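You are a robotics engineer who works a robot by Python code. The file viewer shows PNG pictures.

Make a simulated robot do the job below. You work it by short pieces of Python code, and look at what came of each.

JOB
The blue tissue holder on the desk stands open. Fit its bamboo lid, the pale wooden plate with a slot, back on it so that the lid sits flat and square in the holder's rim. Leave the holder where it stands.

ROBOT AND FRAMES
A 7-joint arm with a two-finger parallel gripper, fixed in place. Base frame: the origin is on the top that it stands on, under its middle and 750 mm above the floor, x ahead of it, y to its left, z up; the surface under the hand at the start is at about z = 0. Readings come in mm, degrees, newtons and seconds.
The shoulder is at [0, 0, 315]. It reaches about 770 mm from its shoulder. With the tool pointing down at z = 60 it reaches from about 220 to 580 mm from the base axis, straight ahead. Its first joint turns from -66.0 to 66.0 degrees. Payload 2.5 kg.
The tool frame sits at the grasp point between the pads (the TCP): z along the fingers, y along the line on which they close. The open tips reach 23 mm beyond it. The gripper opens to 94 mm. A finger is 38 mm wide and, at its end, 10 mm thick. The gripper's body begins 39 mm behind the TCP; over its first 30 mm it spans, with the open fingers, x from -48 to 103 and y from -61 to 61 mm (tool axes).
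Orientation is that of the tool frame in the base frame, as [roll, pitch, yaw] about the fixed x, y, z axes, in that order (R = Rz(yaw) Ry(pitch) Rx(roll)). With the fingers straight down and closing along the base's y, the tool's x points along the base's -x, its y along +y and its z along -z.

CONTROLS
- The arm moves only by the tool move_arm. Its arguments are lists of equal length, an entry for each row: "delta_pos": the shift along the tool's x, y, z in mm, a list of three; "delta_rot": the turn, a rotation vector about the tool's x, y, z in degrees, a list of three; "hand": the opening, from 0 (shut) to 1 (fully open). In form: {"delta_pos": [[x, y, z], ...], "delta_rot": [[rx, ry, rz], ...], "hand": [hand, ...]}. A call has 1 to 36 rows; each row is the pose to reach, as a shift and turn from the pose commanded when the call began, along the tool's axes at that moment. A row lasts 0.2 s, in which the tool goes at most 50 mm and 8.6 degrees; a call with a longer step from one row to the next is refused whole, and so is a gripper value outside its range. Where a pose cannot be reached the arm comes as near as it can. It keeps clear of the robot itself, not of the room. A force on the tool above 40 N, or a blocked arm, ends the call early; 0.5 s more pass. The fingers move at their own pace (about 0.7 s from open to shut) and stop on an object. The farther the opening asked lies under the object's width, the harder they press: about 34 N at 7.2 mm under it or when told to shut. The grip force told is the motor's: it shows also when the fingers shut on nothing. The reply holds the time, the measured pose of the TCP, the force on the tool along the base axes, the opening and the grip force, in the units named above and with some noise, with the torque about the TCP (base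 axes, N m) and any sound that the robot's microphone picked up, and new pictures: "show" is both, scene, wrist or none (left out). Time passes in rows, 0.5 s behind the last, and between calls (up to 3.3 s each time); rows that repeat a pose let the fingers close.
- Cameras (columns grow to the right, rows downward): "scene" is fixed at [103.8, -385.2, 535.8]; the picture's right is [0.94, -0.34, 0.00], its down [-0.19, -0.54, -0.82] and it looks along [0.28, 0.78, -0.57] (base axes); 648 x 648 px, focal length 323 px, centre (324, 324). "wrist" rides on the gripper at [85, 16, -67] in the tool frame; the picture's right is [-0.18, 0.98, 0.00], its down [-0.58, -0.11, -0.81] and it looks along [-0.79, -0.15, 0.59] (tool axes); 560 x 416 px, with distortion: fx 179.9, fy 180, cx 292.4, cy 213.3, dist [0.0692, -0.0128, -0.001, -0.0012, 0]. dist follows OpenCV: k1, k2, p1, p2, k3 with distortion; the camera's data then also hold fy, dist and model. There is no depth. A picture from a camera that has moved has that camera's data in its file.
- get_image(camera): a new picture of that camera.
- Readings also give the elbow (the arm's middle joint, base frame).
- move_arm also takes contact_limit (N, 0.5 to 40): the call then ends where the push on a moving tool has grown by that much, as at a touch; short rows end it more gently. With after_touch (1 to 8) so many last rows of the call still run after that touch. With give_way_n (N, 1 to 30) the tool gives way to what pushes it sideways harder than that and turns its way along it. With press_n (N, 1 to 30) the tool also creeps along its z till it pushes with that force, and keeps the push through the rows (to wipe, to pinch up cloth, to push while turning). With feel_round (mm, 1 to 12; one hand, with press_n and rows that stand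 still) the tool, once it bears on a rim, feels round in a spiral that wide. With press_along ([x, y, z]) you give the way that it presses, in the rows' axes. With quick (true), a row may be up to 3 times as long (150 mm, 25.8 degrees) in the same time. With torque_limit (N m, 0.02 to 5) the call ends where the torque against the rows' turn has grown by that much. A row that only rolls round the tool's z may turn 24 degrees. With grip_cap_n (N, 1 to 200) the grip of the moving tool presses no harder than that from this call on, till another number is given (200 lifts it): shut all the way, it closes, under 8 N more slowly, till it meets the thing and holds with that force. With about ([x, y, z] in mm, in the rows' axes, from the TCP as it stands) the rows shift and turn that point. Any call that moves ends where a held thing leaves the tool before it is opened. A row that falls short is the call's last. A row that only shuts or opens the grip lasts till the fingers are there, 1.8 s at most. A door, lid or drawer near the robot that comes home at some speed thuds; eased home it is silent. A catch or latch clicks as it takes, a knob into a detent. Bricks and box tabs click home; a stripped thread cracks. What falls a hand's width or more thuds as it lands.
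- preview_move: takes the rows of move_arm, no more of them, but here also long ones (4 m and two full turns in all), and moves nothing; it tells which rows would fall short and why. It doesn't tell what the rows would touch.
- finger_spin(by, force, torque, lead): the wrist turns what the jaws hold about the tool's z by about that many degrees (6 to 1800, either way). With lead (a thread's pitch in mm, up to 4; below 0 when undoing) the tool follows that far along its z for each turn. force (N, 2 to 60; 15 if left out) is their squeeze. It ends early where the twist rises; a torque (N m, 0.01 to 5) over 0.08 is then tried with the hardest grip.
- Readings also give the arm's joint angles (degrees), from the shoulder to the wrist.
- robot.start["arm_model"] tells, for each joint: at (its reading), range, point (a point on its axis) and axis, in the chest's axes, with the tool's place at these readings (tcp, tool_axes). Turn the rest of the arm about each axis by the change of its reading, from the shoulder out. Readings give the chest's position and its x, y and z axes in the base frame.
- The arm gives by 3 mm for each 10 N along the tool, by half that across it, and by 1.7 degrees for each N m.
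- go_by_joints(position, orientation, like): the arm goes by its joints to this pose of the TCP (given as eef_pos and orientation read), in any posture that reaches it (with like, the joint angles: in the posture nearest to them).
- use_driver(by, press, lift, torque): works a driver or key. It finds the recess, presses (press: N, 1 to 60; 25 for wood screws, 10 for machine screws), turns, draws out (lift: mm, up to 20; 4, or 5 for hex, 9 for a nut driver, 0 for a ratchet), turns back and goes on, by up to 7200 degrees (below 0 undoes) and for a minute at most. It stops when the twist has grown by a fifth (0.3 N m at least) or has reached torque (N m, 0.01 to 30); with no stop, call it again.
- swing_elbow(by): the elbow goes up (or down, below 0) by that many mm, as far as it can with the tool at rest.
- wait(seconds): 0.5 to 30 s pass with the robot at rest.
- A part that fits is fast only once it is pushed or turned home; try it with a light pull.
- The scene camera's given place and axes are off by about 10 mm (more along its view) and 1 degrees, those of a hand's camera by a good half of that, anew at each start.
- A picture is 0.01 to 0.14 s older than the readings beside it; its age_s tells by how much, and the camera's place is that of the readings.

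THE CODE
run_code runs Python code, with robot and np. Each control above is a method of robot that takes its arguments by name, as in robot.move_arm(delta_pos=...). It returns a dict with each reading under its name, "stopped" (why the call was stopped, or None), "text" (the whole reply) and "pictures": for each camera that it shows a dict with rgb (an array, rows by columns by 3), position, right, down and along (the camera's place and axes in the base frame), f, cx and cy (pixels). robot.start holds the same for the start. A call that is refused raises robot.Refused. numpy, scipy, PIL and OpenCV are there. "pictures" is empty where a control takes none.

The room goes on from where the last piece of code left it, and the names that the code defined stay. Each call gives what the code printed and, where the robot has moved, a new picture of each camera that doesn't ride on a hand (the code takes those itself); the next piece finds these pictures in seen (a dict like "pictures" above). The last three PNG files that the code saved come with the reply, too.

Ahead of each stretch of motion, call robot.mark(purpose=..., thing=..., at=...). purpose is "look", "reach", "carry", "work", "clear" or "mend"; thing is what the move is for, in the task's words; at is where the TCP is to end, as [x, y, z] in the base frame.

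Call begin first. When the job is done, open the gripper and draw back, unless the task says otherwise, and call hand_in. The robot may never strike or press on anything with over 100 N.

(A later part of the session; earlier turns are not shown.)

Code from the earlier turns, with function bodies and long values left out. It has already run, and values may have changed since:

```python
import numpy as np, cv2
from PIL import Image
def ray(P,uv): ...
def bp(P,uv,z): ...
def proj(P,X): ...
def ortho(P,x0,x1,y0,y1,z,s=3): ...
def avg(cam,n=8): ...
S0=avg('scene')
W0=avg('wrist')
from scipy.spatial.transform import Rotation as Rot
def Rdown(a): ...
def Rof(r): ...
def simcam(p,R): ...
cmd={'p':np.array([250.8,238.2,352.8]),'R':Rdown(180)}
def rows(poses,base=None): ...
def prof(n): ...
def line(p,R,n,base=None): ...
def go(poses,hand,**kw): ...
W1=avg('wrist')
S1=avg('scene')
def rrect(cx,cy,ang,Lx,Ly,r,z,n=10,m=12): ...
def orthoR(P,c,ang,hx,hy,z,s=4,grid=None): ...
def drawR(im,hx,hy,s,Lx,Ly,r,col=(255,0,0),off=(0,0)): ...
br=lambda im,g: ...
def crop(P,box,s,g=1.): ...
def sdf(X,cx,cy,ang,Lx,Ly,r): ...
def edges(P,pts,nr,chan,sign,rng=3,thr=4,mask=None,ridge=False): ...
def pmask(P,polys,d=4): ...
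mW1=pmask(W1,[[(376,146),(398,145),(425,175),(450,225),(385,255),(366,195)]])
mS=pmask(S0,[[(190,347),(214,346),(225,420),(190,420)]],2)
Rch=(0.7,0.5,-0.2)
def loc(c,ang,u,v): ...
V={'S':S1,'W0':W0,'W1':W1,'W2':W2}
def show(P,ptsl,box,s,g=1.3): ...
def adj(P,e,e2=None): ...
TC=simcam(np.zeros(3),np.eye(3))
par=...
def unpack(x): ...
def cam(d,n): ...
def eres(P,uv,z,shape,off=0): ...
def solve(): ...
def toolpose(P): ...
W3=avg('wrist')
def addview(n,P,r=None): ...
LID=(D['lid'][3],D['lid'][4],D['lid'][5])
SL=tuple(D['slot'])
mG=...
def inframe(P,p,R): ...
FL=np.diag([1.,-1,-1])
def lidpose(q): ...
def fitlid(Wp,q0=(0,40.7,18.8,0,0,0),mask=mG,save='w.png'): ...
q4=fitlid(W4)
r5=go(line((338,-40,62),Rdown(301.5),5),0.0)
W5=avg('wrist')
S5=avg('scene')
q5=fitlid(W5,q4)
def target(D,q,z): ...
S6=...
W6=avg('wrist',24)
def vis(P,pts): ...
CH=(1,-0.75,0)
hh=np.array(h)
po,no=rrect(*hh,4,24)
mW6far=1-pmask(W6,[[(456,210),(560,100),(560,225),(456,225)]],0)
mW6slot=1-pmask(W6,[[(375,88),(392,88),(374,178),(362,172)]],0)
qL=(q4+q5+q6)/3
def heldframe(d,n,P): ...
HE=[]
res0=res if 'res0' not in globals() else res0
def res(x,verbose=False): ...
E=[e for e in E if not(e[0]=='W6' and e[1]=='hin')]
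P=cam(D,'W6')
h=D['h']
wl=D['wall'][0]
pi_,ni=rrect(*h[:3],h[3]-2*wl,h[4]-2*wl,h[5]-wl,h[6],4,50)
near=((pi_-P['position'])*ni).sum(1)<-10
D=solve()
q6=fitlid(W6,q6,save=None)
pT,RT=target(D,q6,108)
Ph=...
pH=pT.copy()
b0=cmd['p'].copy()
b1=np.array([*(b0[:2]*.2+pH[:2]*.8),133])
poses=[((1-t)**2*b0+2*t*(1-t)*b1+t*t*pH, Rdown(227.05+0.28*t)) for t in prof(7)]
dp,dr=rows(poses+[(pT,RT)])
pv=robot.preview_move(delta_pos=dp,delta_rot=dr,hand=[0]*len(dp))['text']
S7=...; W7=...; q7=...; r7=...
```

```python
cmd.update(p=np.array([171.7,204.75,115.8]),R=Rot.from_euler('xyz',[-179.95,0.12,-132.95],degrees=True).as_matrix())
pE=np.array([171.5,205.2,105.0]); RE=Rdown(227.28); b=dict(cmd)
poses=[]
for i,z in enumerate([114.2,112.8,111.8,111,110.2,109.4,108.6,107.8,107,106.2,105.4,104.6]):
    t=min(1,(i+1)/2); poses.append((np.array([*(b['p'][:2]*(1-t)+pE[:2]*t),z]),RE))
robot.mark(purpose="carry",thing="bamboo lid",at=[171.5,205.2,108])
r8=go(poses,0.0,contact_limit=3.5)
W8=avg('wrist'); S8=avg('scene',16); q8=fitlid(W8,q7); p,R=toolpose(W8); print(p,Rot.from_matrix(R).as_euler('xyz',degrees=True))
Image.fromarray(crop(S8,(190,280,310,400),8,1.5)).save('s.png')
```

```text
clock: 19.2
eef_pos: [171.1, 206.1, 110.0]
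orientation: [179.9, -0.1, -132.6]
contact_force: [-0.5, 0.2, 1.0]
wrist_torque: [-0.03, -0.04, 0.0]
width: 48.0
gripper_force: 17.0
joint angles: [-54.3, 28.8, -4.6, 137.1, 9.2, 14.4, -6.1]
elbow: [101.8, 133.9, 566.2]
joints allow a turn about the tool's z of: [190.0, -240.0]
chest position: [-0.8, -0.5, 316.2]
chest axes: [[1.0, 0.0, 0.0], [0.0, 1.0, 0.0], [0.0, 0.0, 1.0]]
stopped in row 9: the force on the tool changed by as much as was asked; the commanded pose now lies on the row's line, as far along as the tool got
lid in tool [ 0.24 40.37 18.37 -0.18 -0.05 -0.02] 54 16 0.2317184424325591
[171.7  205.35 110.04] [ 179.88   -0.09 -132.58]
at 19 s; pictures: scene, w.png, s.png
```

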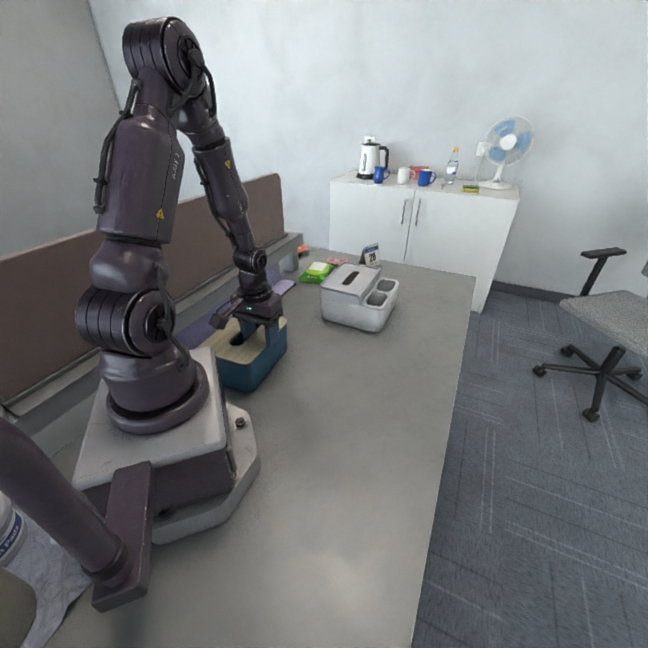

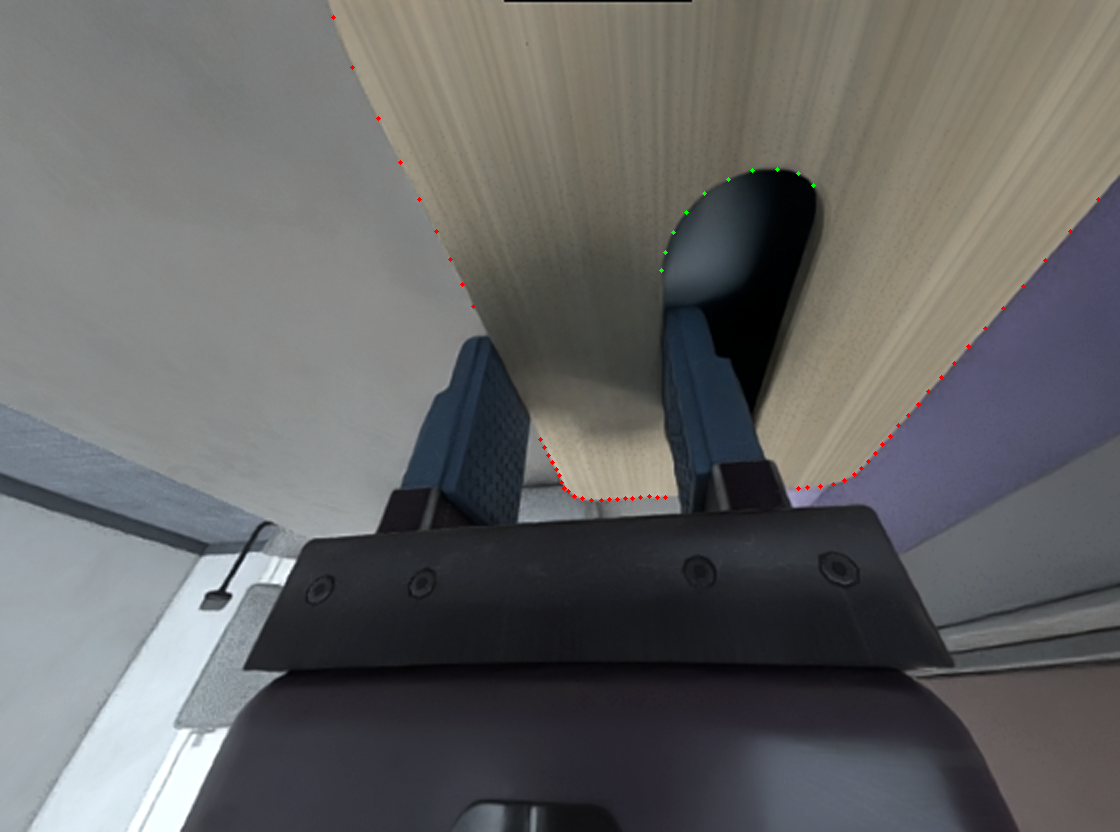

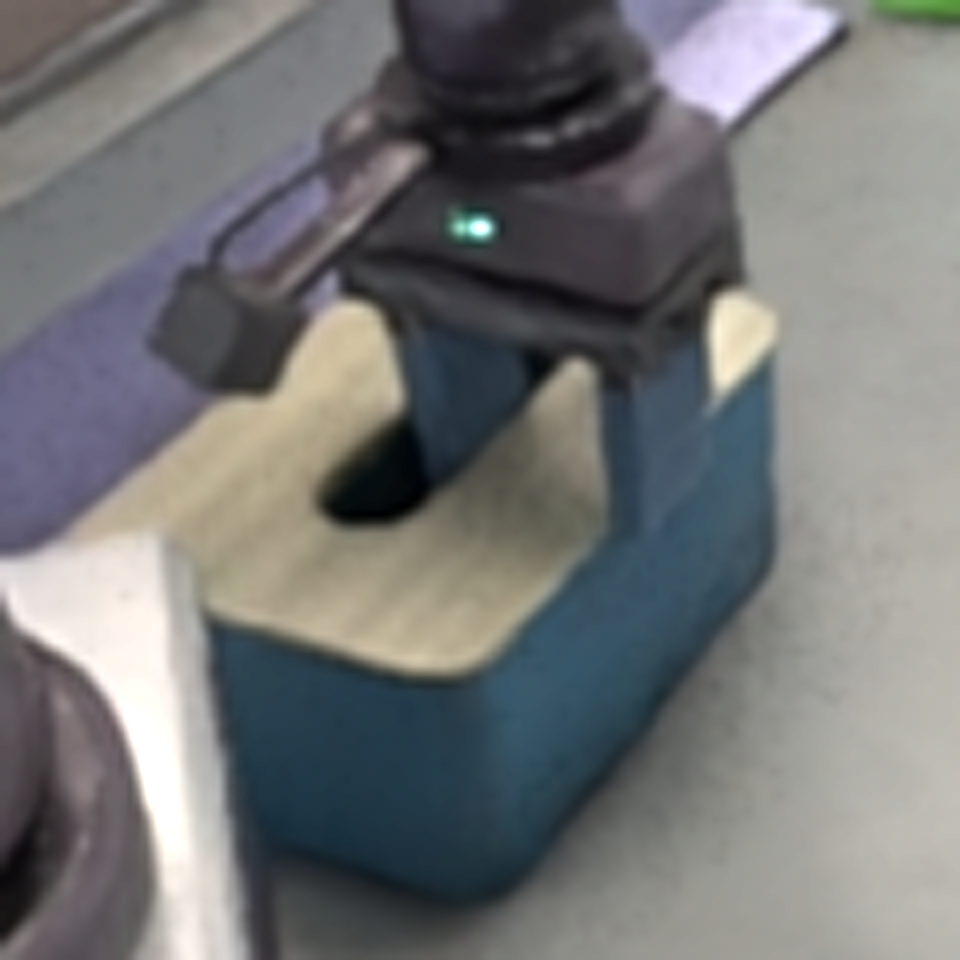

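```python
addview('W7',W7,r7); addview('W8',W8,r8); D['vW7']=np.zeros(6); D['vW8']=np.zeros(6)
def sideprof(P,a,b,zs):
    out=[]
    for z in zs:
        X=np.array([[*(np.array(a)*(1-t)+np.array(b)*t),z] for t in np.linspace(0,1,80)]); uv=proj(P,X).astype(np.float32)
        out.append(cv2.remap(P['rgb'].astype(np.float32),uv[None,:,0],uv[None,:,1],cv2.INTER_CUBIC)[0].mean(0))
    return np.array(out)
def Sc(Sx): P=cam(D,'S'); P['rgb']=Sx['rgb']; return P
zs=np.arange(10,-20.1,-.25); hx,hy=LID[0]/2,LID[1]/2
l=D['lid']; h=D['h']
Rl=Rdown(l[2]+180)@FL; Rh=Rdown(h[2]+180)@FL; ph=np.array([*h[:2],h[6]])
pr={'S0 long':sideprof(inframe(Sc(S0),np.array([*l[:2],l[6]]),Rl),(-65,-hy),(65,-hy),zs),
 'S5 long':sideprof(heldframe(D,'W5',Sc(S5)),(-50,-hy),(65,-hy),zs),
 'S6 short':sideprof(heldframe(D,'W6',Sc(S6)),(hx,5),(hx,42),zs),
 'S7 short':sideprof(heldframe(D,'W7',Sc(S7)),(hx,0),(hx,45),zs),
 'S8 short':sideprof(heldframe(D,'W8',Sc(S8)),(hx,0),(hx,45),zs),
 'S7 long':sideprof(heldframe(D,'W7',Sc(S7)),(35,hy),(72,hy),zs),
 'S8 long':sideprof(heldframe(D,'W8',Sc(S8)),(35,hy),(72,hy),zs),
 'S1 short (frame 8)':sideprof(heldframe(D,'W8',Sc(S1)),(hx,0),(hx,45),zs),
 'S7 short (frame 8)':sideprof(heldframe(D,'W8',Sc(S7)),(hx,0),(hx,45),zs)}
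def plots(pr,zs,fn):
    tiles=[]
    for k,v in pr.items():
        im=np.full((330,480,3),255,np.uint8); fx=lambda z:int((zs[0]-z)/(zs[0]-zs[-1])*470+5)
        for z in range(int(zs[-1]),int(zs[0])+1,2):
            cv2.line(im,(fx(z),20),(fx(z),280),(220,220,220)); cv2.putText(im,str(z),(fx(z)-10,294),0,.35,(0,0,0))
        for c,col in enumerate([(255,0,0),(0,160,0),(0,0,255)]): cv2.polylines(im,[np.array([[fx(z),280-x*1.4] for z,x in zip(zs,v[:,c])],np.int32)],False,col,1)
        im[300:325,5:475]=cv2.resize(np.clip(v*1.4,0,255).astype(np.uint8)[None],(470,25))
        cv2.putText(im,k,(10,15),0,.5,(0,0,0)); tiles.append(im)
    while len(tiles)%3: tiles.append(tiles[0]*0)
    Image.fromarray(np.vstack([np.hstack(tiles[i:i+3]) for i in range(0,len(tiles),3)])).save(fn)
plots(pr,zs,'o.png')
Image.fromarray(np.hstack([crop(W3,(375,75,425,185),9,1.6),crop(W5,(375,75,425,185),9,1.6),crop(W6,(375,75,425,185),9,1.6)])).save('w.png')
```

```text
at 19 s; pictures: o.png, w.png
```

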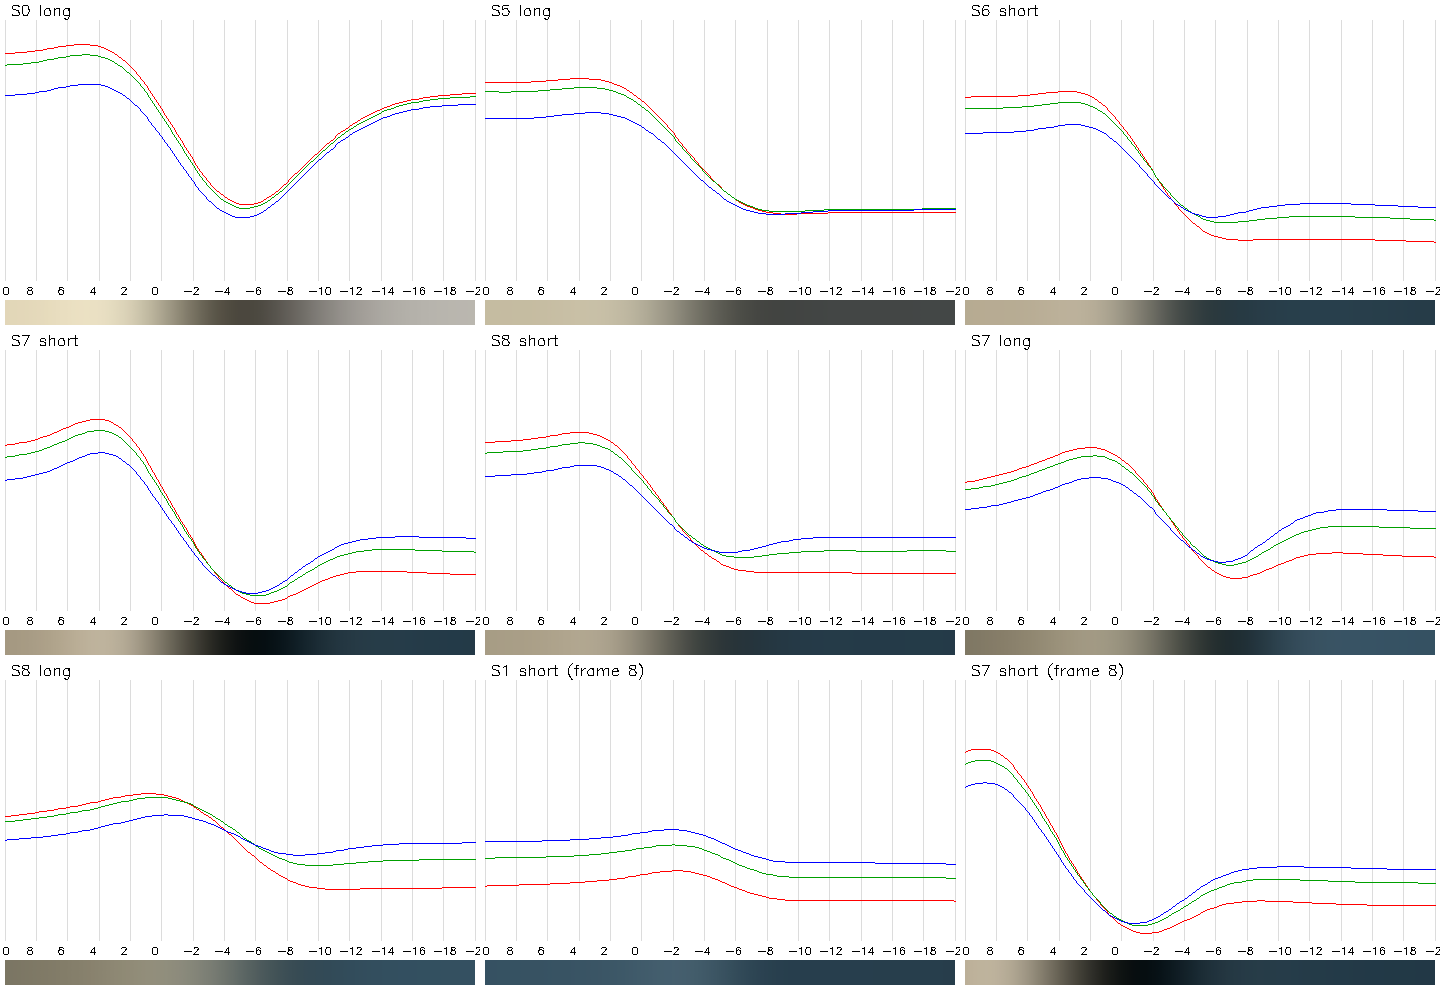

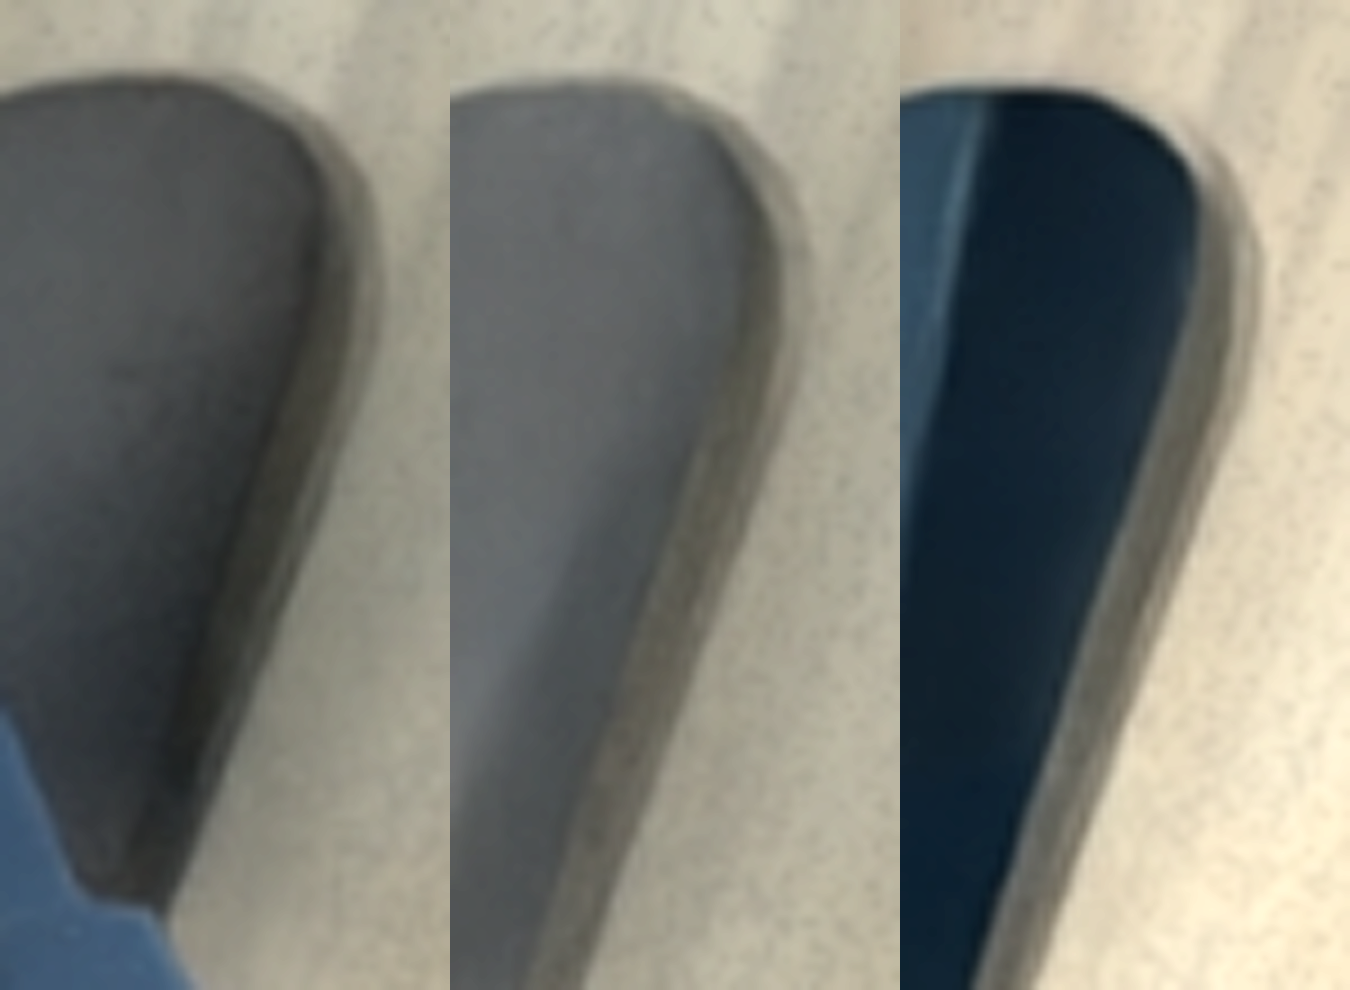

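```python
C=adj(TC,D['we']); C['rgb']=W6['rgb']; P=inframe(C,*lidpose(q6))
zz=np.arange(4,-12.1,-.25); plots({'slot wall':sideprof(P,(-10,-SL[1]/2),(28,-SL[1]/2),zz)},zz,'o.png')
robot.mark(purpose="clear",thing="bamboo lid",at=[171.5,205.5,110])
r9=go([(cmd['p'],cmd['R'])],58/94)
W9=avg('wrist'); S9=avg('scene',16)
mG2=np.maximum(mG,pmask(W9,[[(338,152),(362,149),(378,178),(400,228),(415,254),(345,257),(336,210)],[(232,166),(260,207),(255,262),(176,268),(206,196),(222,170)]],3))
q9=fitlid(W9,q8,mask=mG2); p,R=toolpose(W9); print(p,Rot.from_matrix(R).as_euler('xyz',degrees=True))
Image.fromarray(crop(S9,(190,280,310,400),8,1.5)).save('s.png')
```

```text
clock: 19.8
eef_pos: [172.6, 206.2, 108.7]
orientation: [-180.0, -0.1, -132.6]
contact_force: [-0.8, -1.0, -1.2]
mean force: [-0.32, 0.03, -0.07]
wrist_torque: [0.0, 0.01, -0.06]
width: 57.8
gripper_force: 0.0
joint angles: [-54.4, 28.9, -4.6, 136.9, 9.2, 14.5, -5.9]
elbow: [99.3, 137.6, 563.3]
joints allow a turn about the tool's z of: [190.0, -240.0]
chest position: [-0.8, -0.5, 316.2]
chest axes: [[1.0, 0.0, 0.0], [0.0, 1.0, 0.0], [0.0, 0.0, 1.0]]
lid in tool [ 1.03 40.04 18.56 -0.01 -0.09 -0.07] 52 16 0.2360431132821768
[173.27 206.62 109.26] [ 179.93    0.05 -132.59]
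at 20 s; pictures: scene, o.png, w.png, s.png
```

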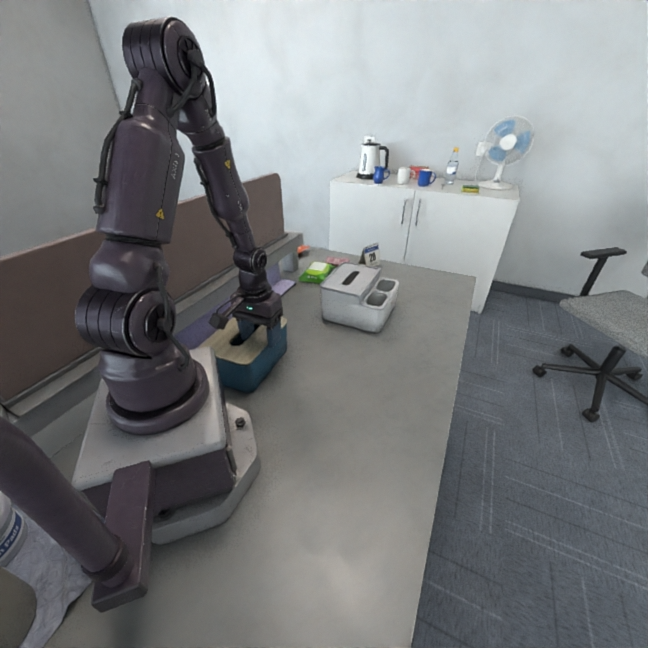

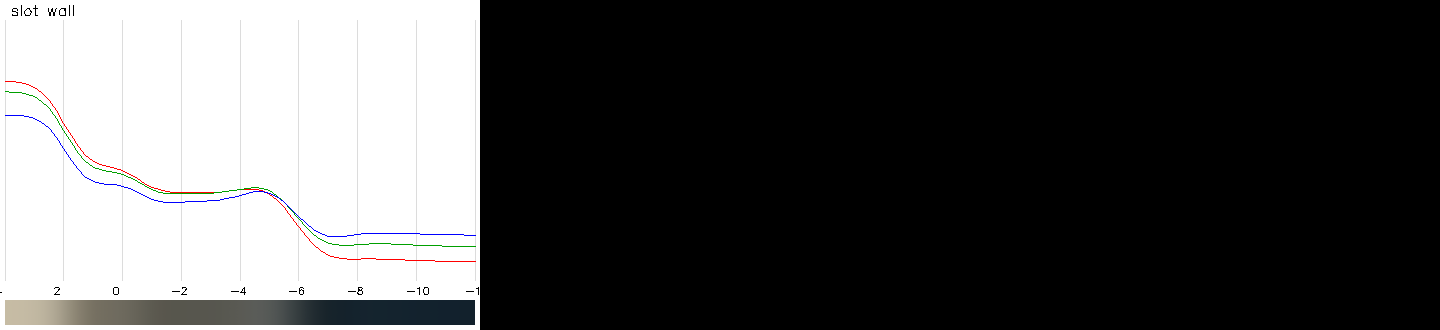

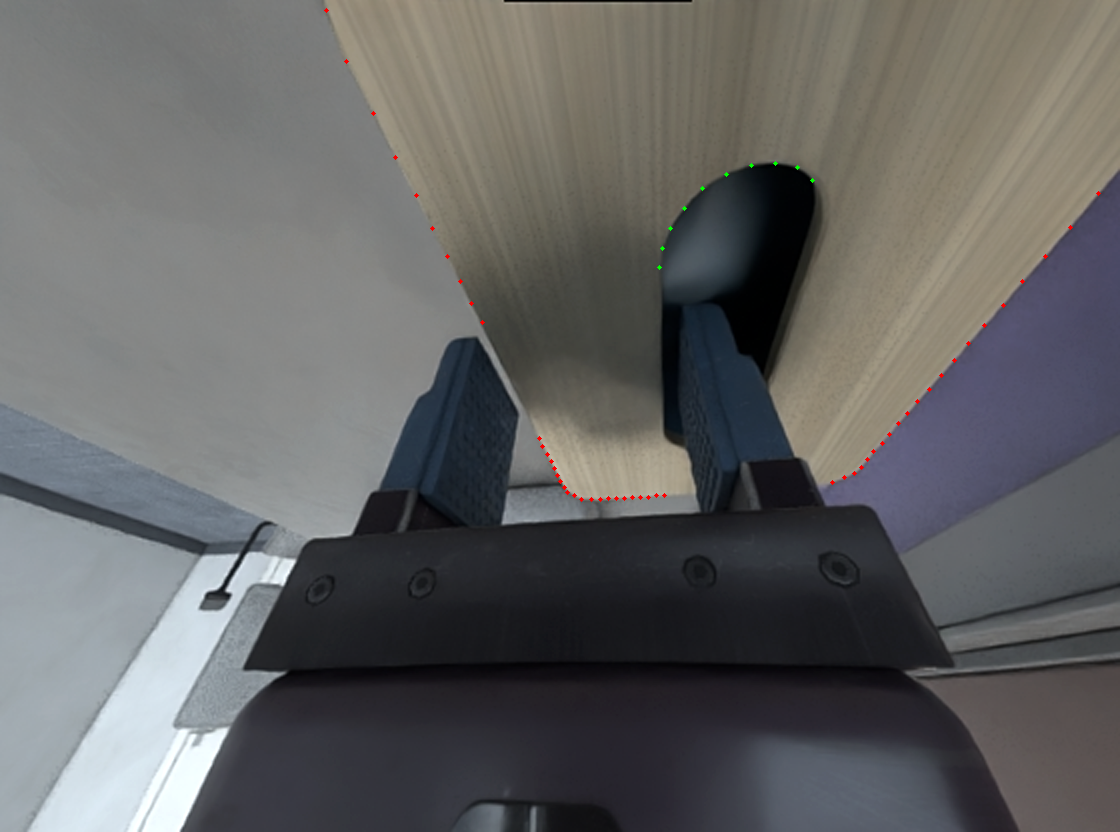

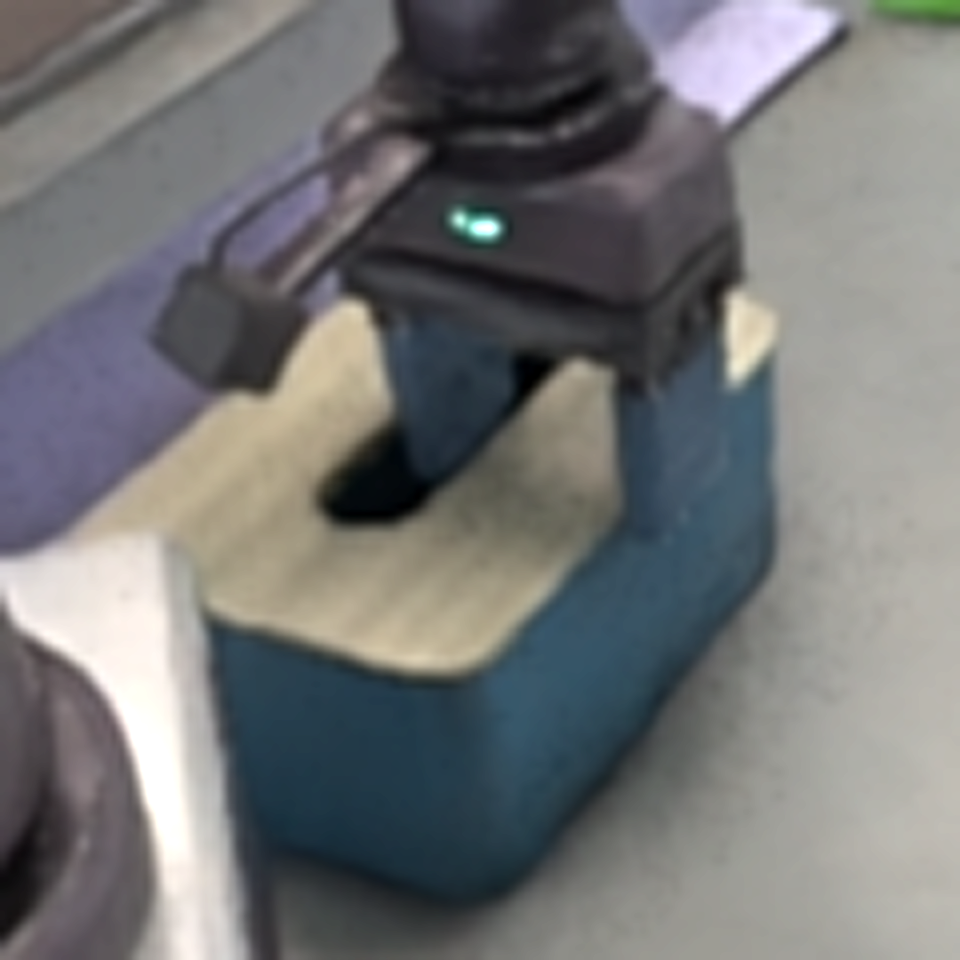

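```python
cmd.update(p=np.array([172.7,206.2,109.2]),R=Rdown(227.4))
R=cmd['R']; p0_=cmd['p'].copy(); pc=p0_+R@[1.0,40,0]
robot.mark(purpose="work",thing="bamboo lid",at=[float(pc[0]),float(pc[1]),113.5])
poses=[(p0_+(pc-p0_)*t+[0,0,dz],R) for t,dz in [(0,5),(0.02,11),(0.2,14),(0.55,14),(0.88,12.5),(1,9.5)]]
r10=go(poses,58/94)
poses=[(np.array([pc[0],pc[1],z]),R) for z in [116.5,114.8,113.5,112.3,111.1,110,109,108,107,106]]
r11=go(poses,58/94,contact_limit=14)
W11=avg('wrist'); S11=avg('scene',16)
q11=fitlid(W11,[0,0,r11['eef_pos'][2]-90.7,0,0,0],mask=mG2); p,R=toolpose(W11); print(p,Rot.from_matrix(R).as_euler('xyz',degrees=True))
Image.fromarray(crop(S11,(190,280,310,400),8,1.5)).save('s.png')
```

```text
clock: 21.3
eef_pos: [141.7, 233.0, 119.4]
orientation: [-180.0, -0.2, -132.6]
contact_force: [0.0, -0.2, -0.2]
wrist_torque: [0.01, 0.04, 0.0]
width: 57.8
gripper_force: 0.1
joint angles: [-56.9, 27.0, 1.8, 136.4, -2.7, 16.7, 13.7]
elbow: [89.2, 132.6, 569.9]
joints allow a turn about the tool's z of: [170.0, -250.0]
chest position: [-0.8, -0.5, 316.2]
chest axes: [[1.0, 0.0, 0.0], [0.0, 1.0, 0.0], [0.0, 0.0, 1.0]]
clock: 23.2
eef_pos: [141.5, 233.0, 114.4]
orientation: [-180.0, -0.1, -132.6]
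contact_force: [0.7, -0.5, 0.8]
wrist_torque: [0.0, 0.0, -0.03]
width: 57.8
gripper_force: 0.0
joint angles: [-55.0, 27.9, 3.8, 136.3, -6.4, 16.0, 17.2]
elbow: [92.8, 136.2, 568.7]
joints allow a turn about the tool's z of: [170.0, -250.0]
chest position: [-0.8, -0.5, 316.2]
chest axes: [[1.0, 0.0, 0.0], [0.0, 1.0, 0.0], [0.0, 0.0, 1.0]]
stopped in row 7: the force on the tool changed by as much as was asked; the commanded pose now lies on the row's line, as far along as the tool got
lid in tool [-0.   -0.07 24.18 -0.03  0.01  0.07] 47 15 0.21542812499203326
[142.48 232.26 115.58] [-179.97   -0.02 -132.7 ]
at 23 s; pictures: scene, w.png, s.png
```

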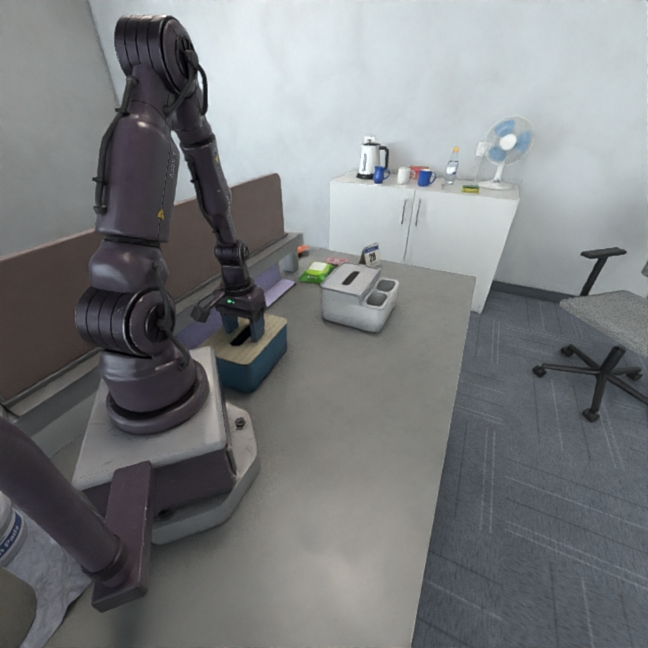

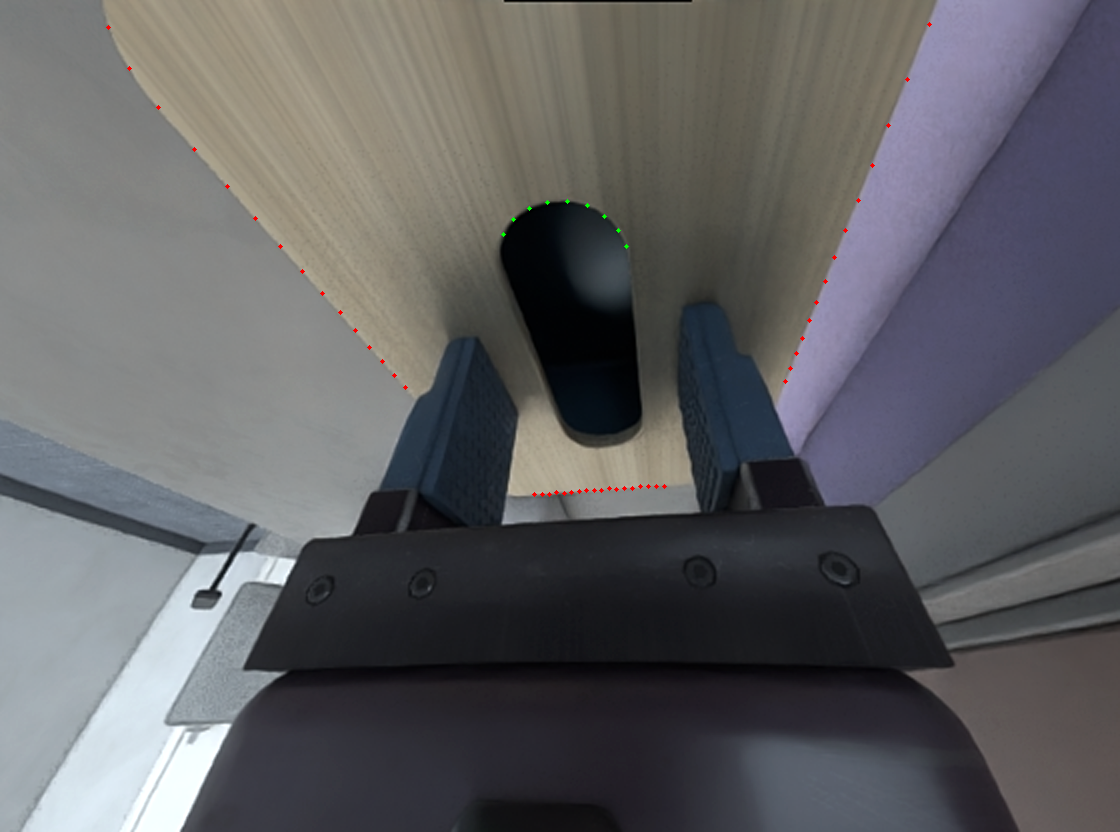

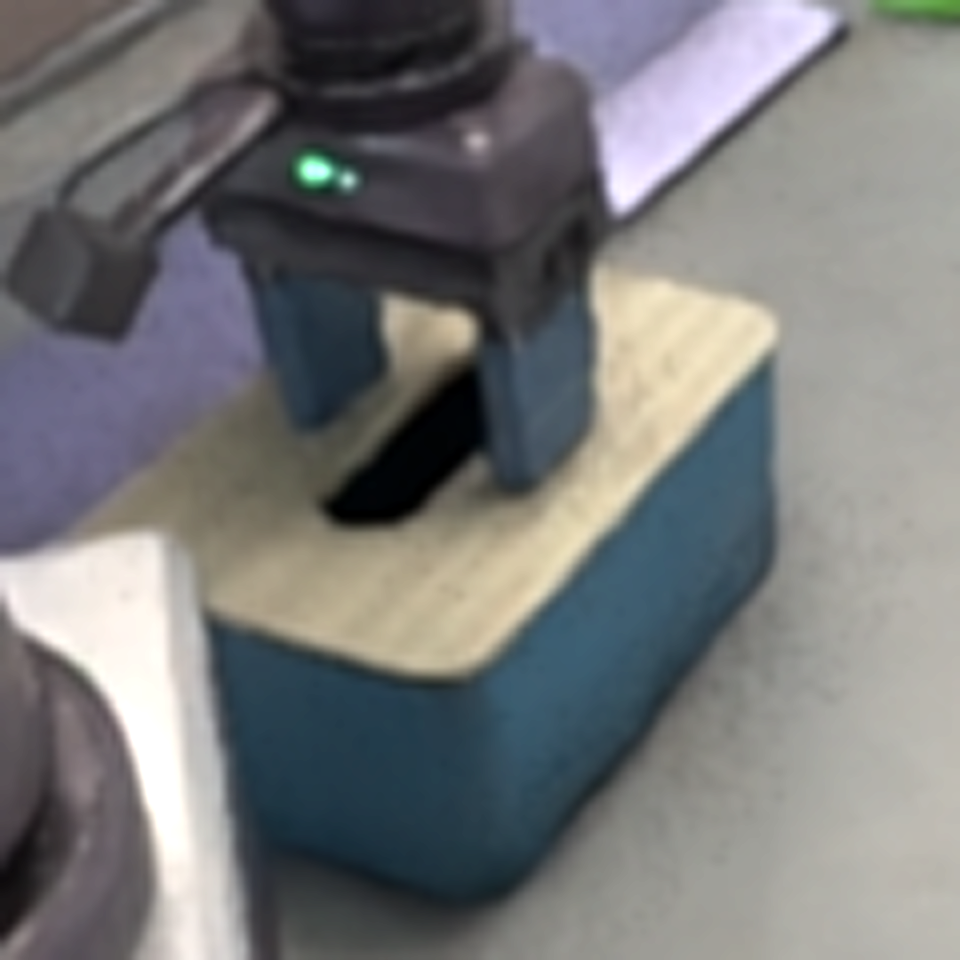

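```python
h=D['h']; Rh=Rdown(h[2]+180); ph=np.array([*h[:2],87.])
seam=np.array([ph+Rh@[x,-64.6,0] for x in (-70,-35,0,35,70)])
ims=[]
for off,z,a in [((0,-130),128,227.3),((0,-170),128,245),((-20,-180),128,260),((-30,-150),128,275)]:
    p=ph+Rh@[*off,0]; p[2]=z; P=adj(simcam(p,Rdown(a)),D['we']); im=W0['rgb'].copy()
    cv2.polylines(im,[proj(P,vis(P,rrect(*h)[0])).astype(np.int32)],True,(255,0,0),1); ims.append(im)
    uv=proj(P,seam); t=proj(P,seam+Rh[:,0])-uv; t/=np.linalg.norm(t,axis=1)[:,None]; dz=proj(P,seam+[0,0,1])-uv
    c=Rh.T@(P['position']-seam[2]); print(p,a,np.abs(t[:,0]*dz[:,1]-t[:,1]*dz[:,0]),np.degrees(np.arctan2(-c[2],-c[1])))
Image.fromarray(np.vstack([np.hstack(ims[:2]),np.hstack(ims[2:])])).save('o.png')
```

```text
[237.26 144.46 128.  ] 227.3 [0.51 0.61 0.75 1.   1.49] 64.16983000699689
[266.68 117.35 128.  ] 245 [0.77 0.91 1.1  1.41 1.92] 41.76064816897941
[287.58 125.28 128.  ] 260 [0.79 0.92 1.1  1.36 1.77] 35.133080924798335
[272.3  152.96 128.  ] 275 [0.75 0.85 0.99 1.2  1.5 ] 37.26529077800268
at 23 s; pictures: o.png
```

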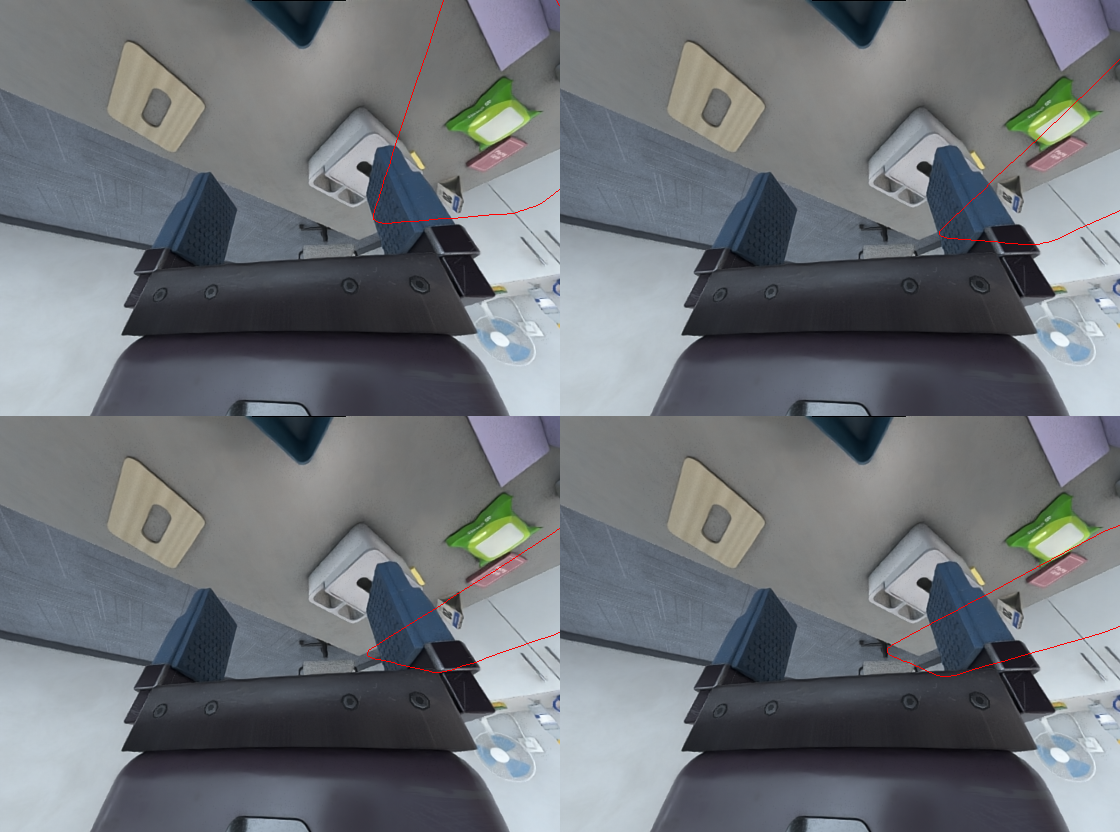

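```python
robot.mark(purpose="clear",thing="bamboo lid",at=[283,122,138])
b0=cmd['p'].copy(); b1=b0+[0,0,32]; b3=np.array([283,122,138.]); b2=np.array([225,170,140.])
poses=[((1-t)**3*b0+3*t*(1-t)**2*b1+3*t*t*(1-t)*b2+t**3*b3, Rdown(227.4+45*t**1.4)) for t in prof(10)]
r12=go(poses,np.r_[58/94,np.linspace(62/94,1,9)])
W12=avg('wrist',24); S12=avg('scene',24)
Image.fromarray(crop(W12,(320,100,560,270),6,1.5)).save('w.png')
Image.fromarray(crop(S12,(190,290,310,400),8,1.5)).save('s.png')
addview('W12',W12,r12); D['vW12']=np.zeros(6)
```

```text
clock: 25.6
eef_pos: [283.6, 121.0, 138.7]
orientation: [-179.8, 0.1, -87.6]
contact_force: [0.7, -0.1, -0.1]
wrist_torque: [0.03, 0.01, -0.01]
width: 93.9
gripper_force: 0.0
joint angles: [-6.9, 27.6, 17.8, 129.0, -18.9, 25.6, -52.5]
elbow: [162.3, 26.8, 569.4]
joints allow a turn about the tool's z of: [280.0, -160.0]
chest position: [-0.8, -0.5, 316.2]
chest axes: [[1.0, 0.0, 0.0], [0.0, 1.0, 0.0], [0.0, 0.0, 1.0]]
at 26 s; pictures: scene, w.png, s.png
```

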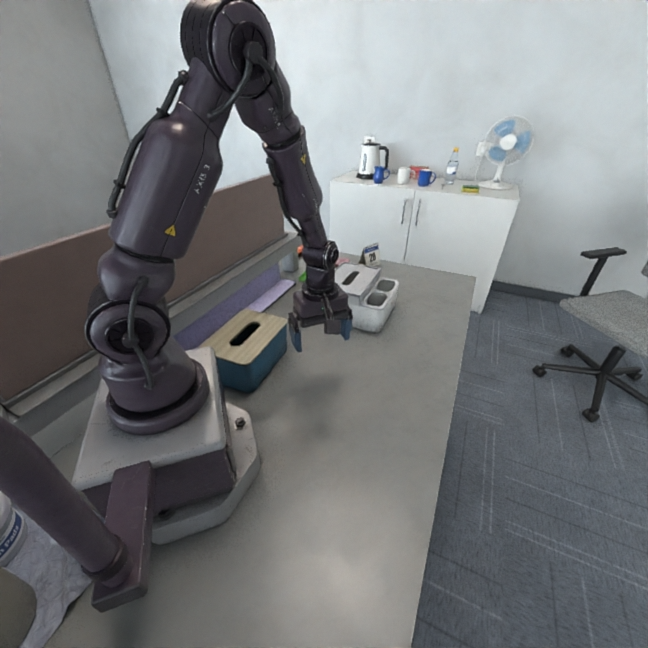

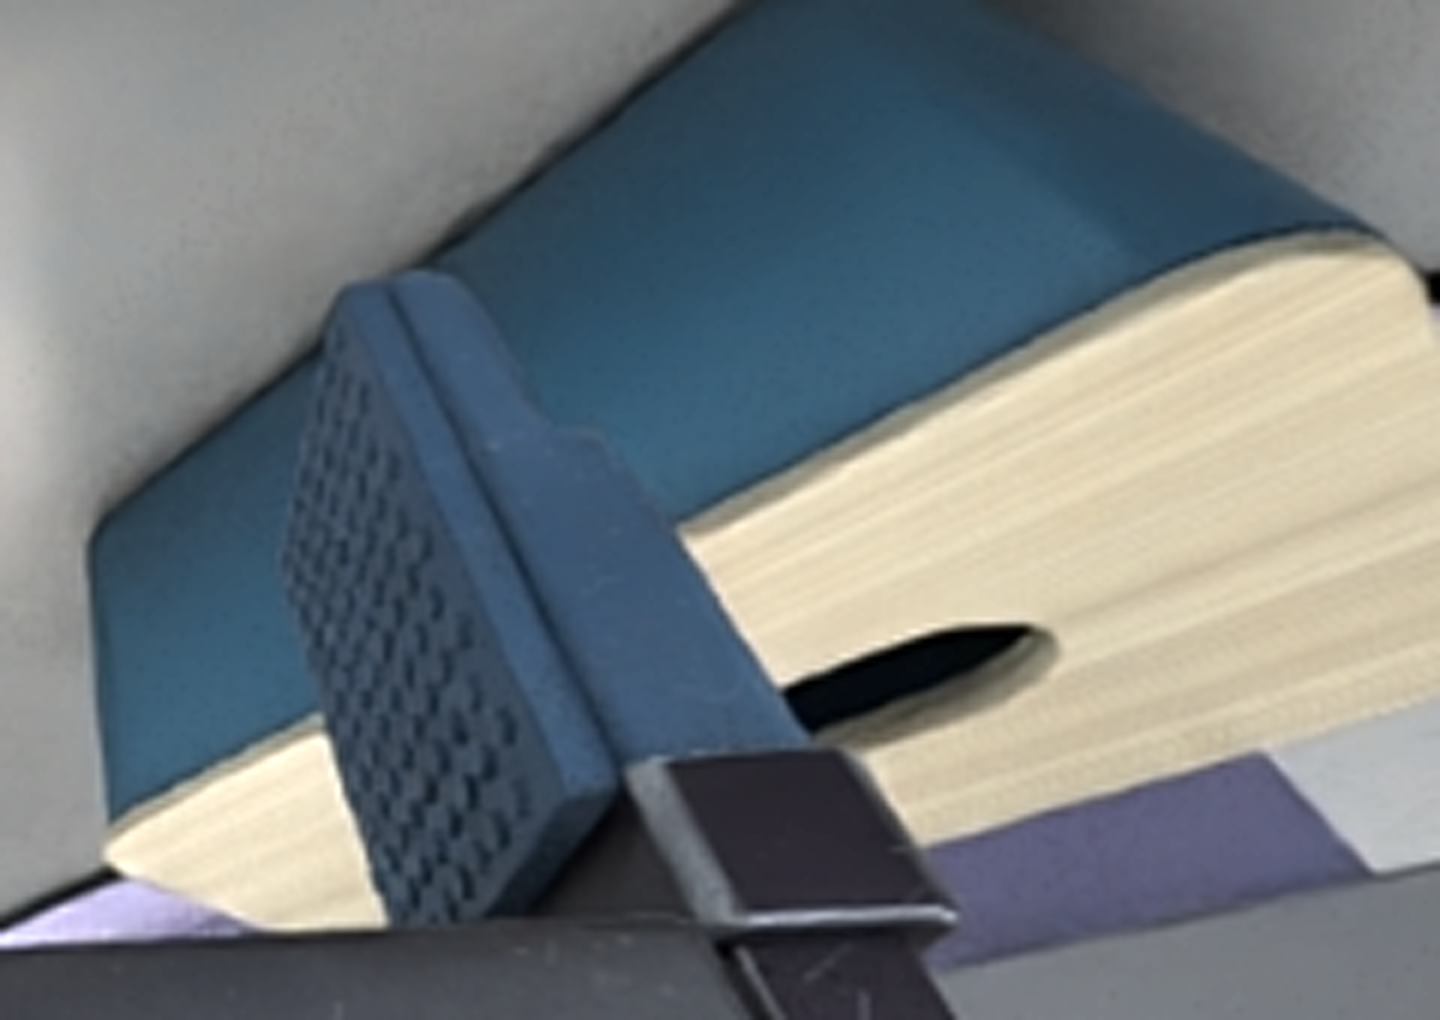

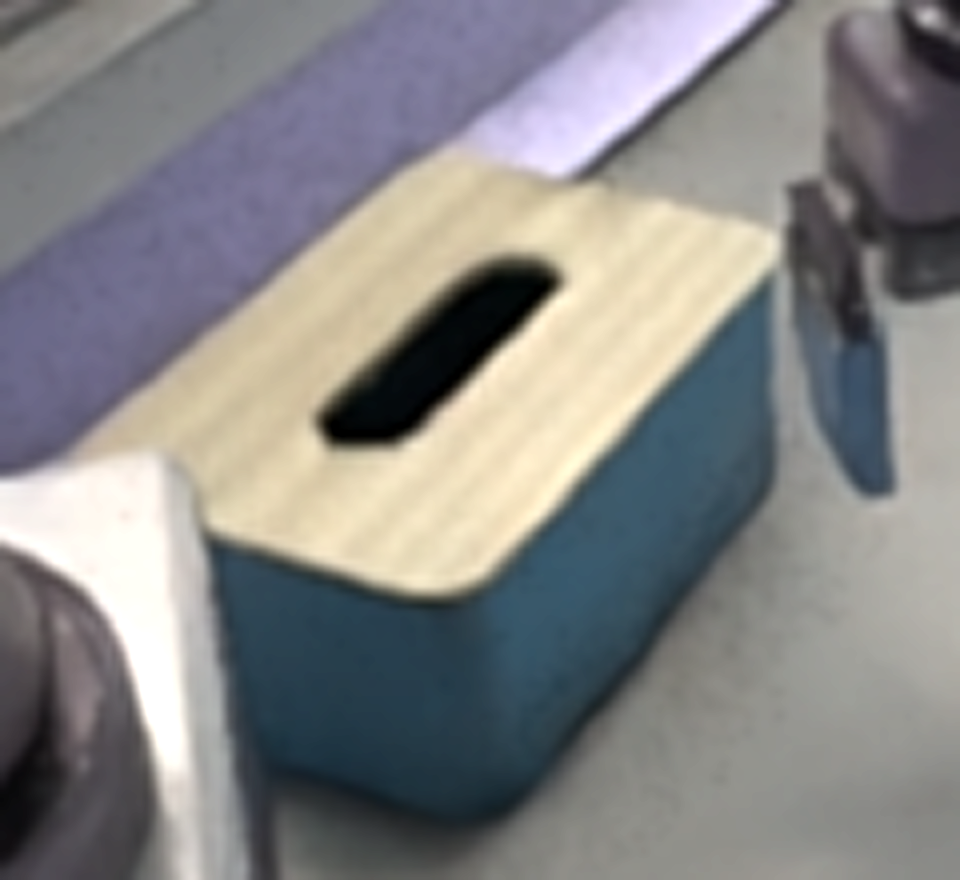

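```python
P=inframe(cam(D,'W12'),np.array([142,232.6,90.8]),Rdown(227.35)@FL); P['rgb']=W12['rgb']
zz=np.arange(6,-14.1,-.2)
plots({f'x {a}..{b}':sideprof(P,(a,hy),(b,hy),zz) for a,b in [(-72,-48),(25,45),(50,72)]},zz,'o.png')
Image.fromarray(np.vstack([crop(W12,(470,120,560,170),14,1.7),crop(W12,(325,205,415,255),14,1.7)])[::-1,::-1]).save('w.png')
```

```text
at 26 s; pictures: o.png, w.png
```

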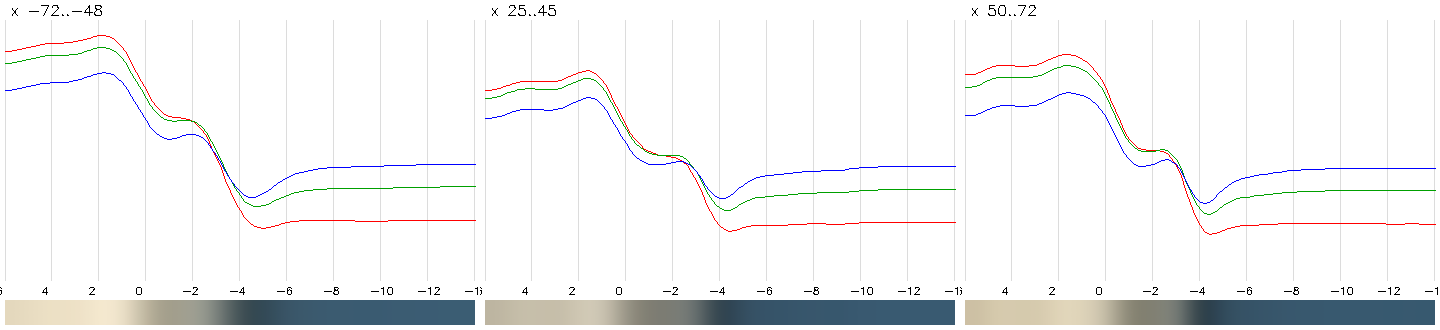

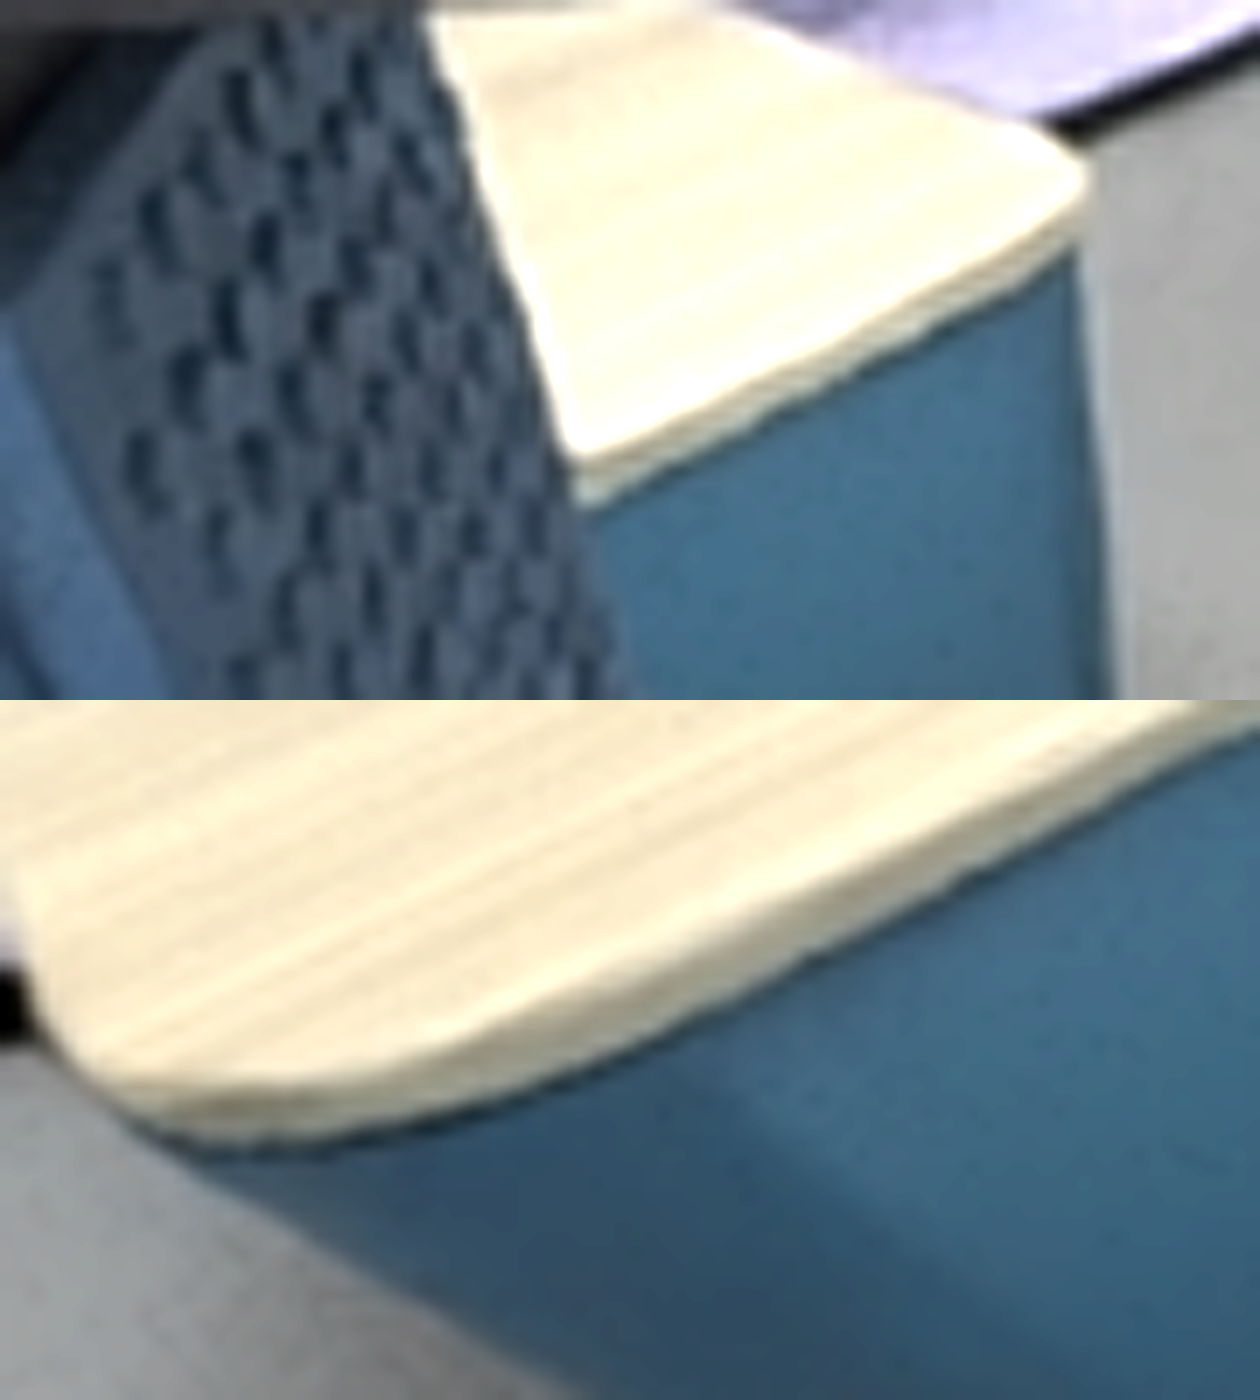

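Request:
hand_in()

```text
Handed in.
```

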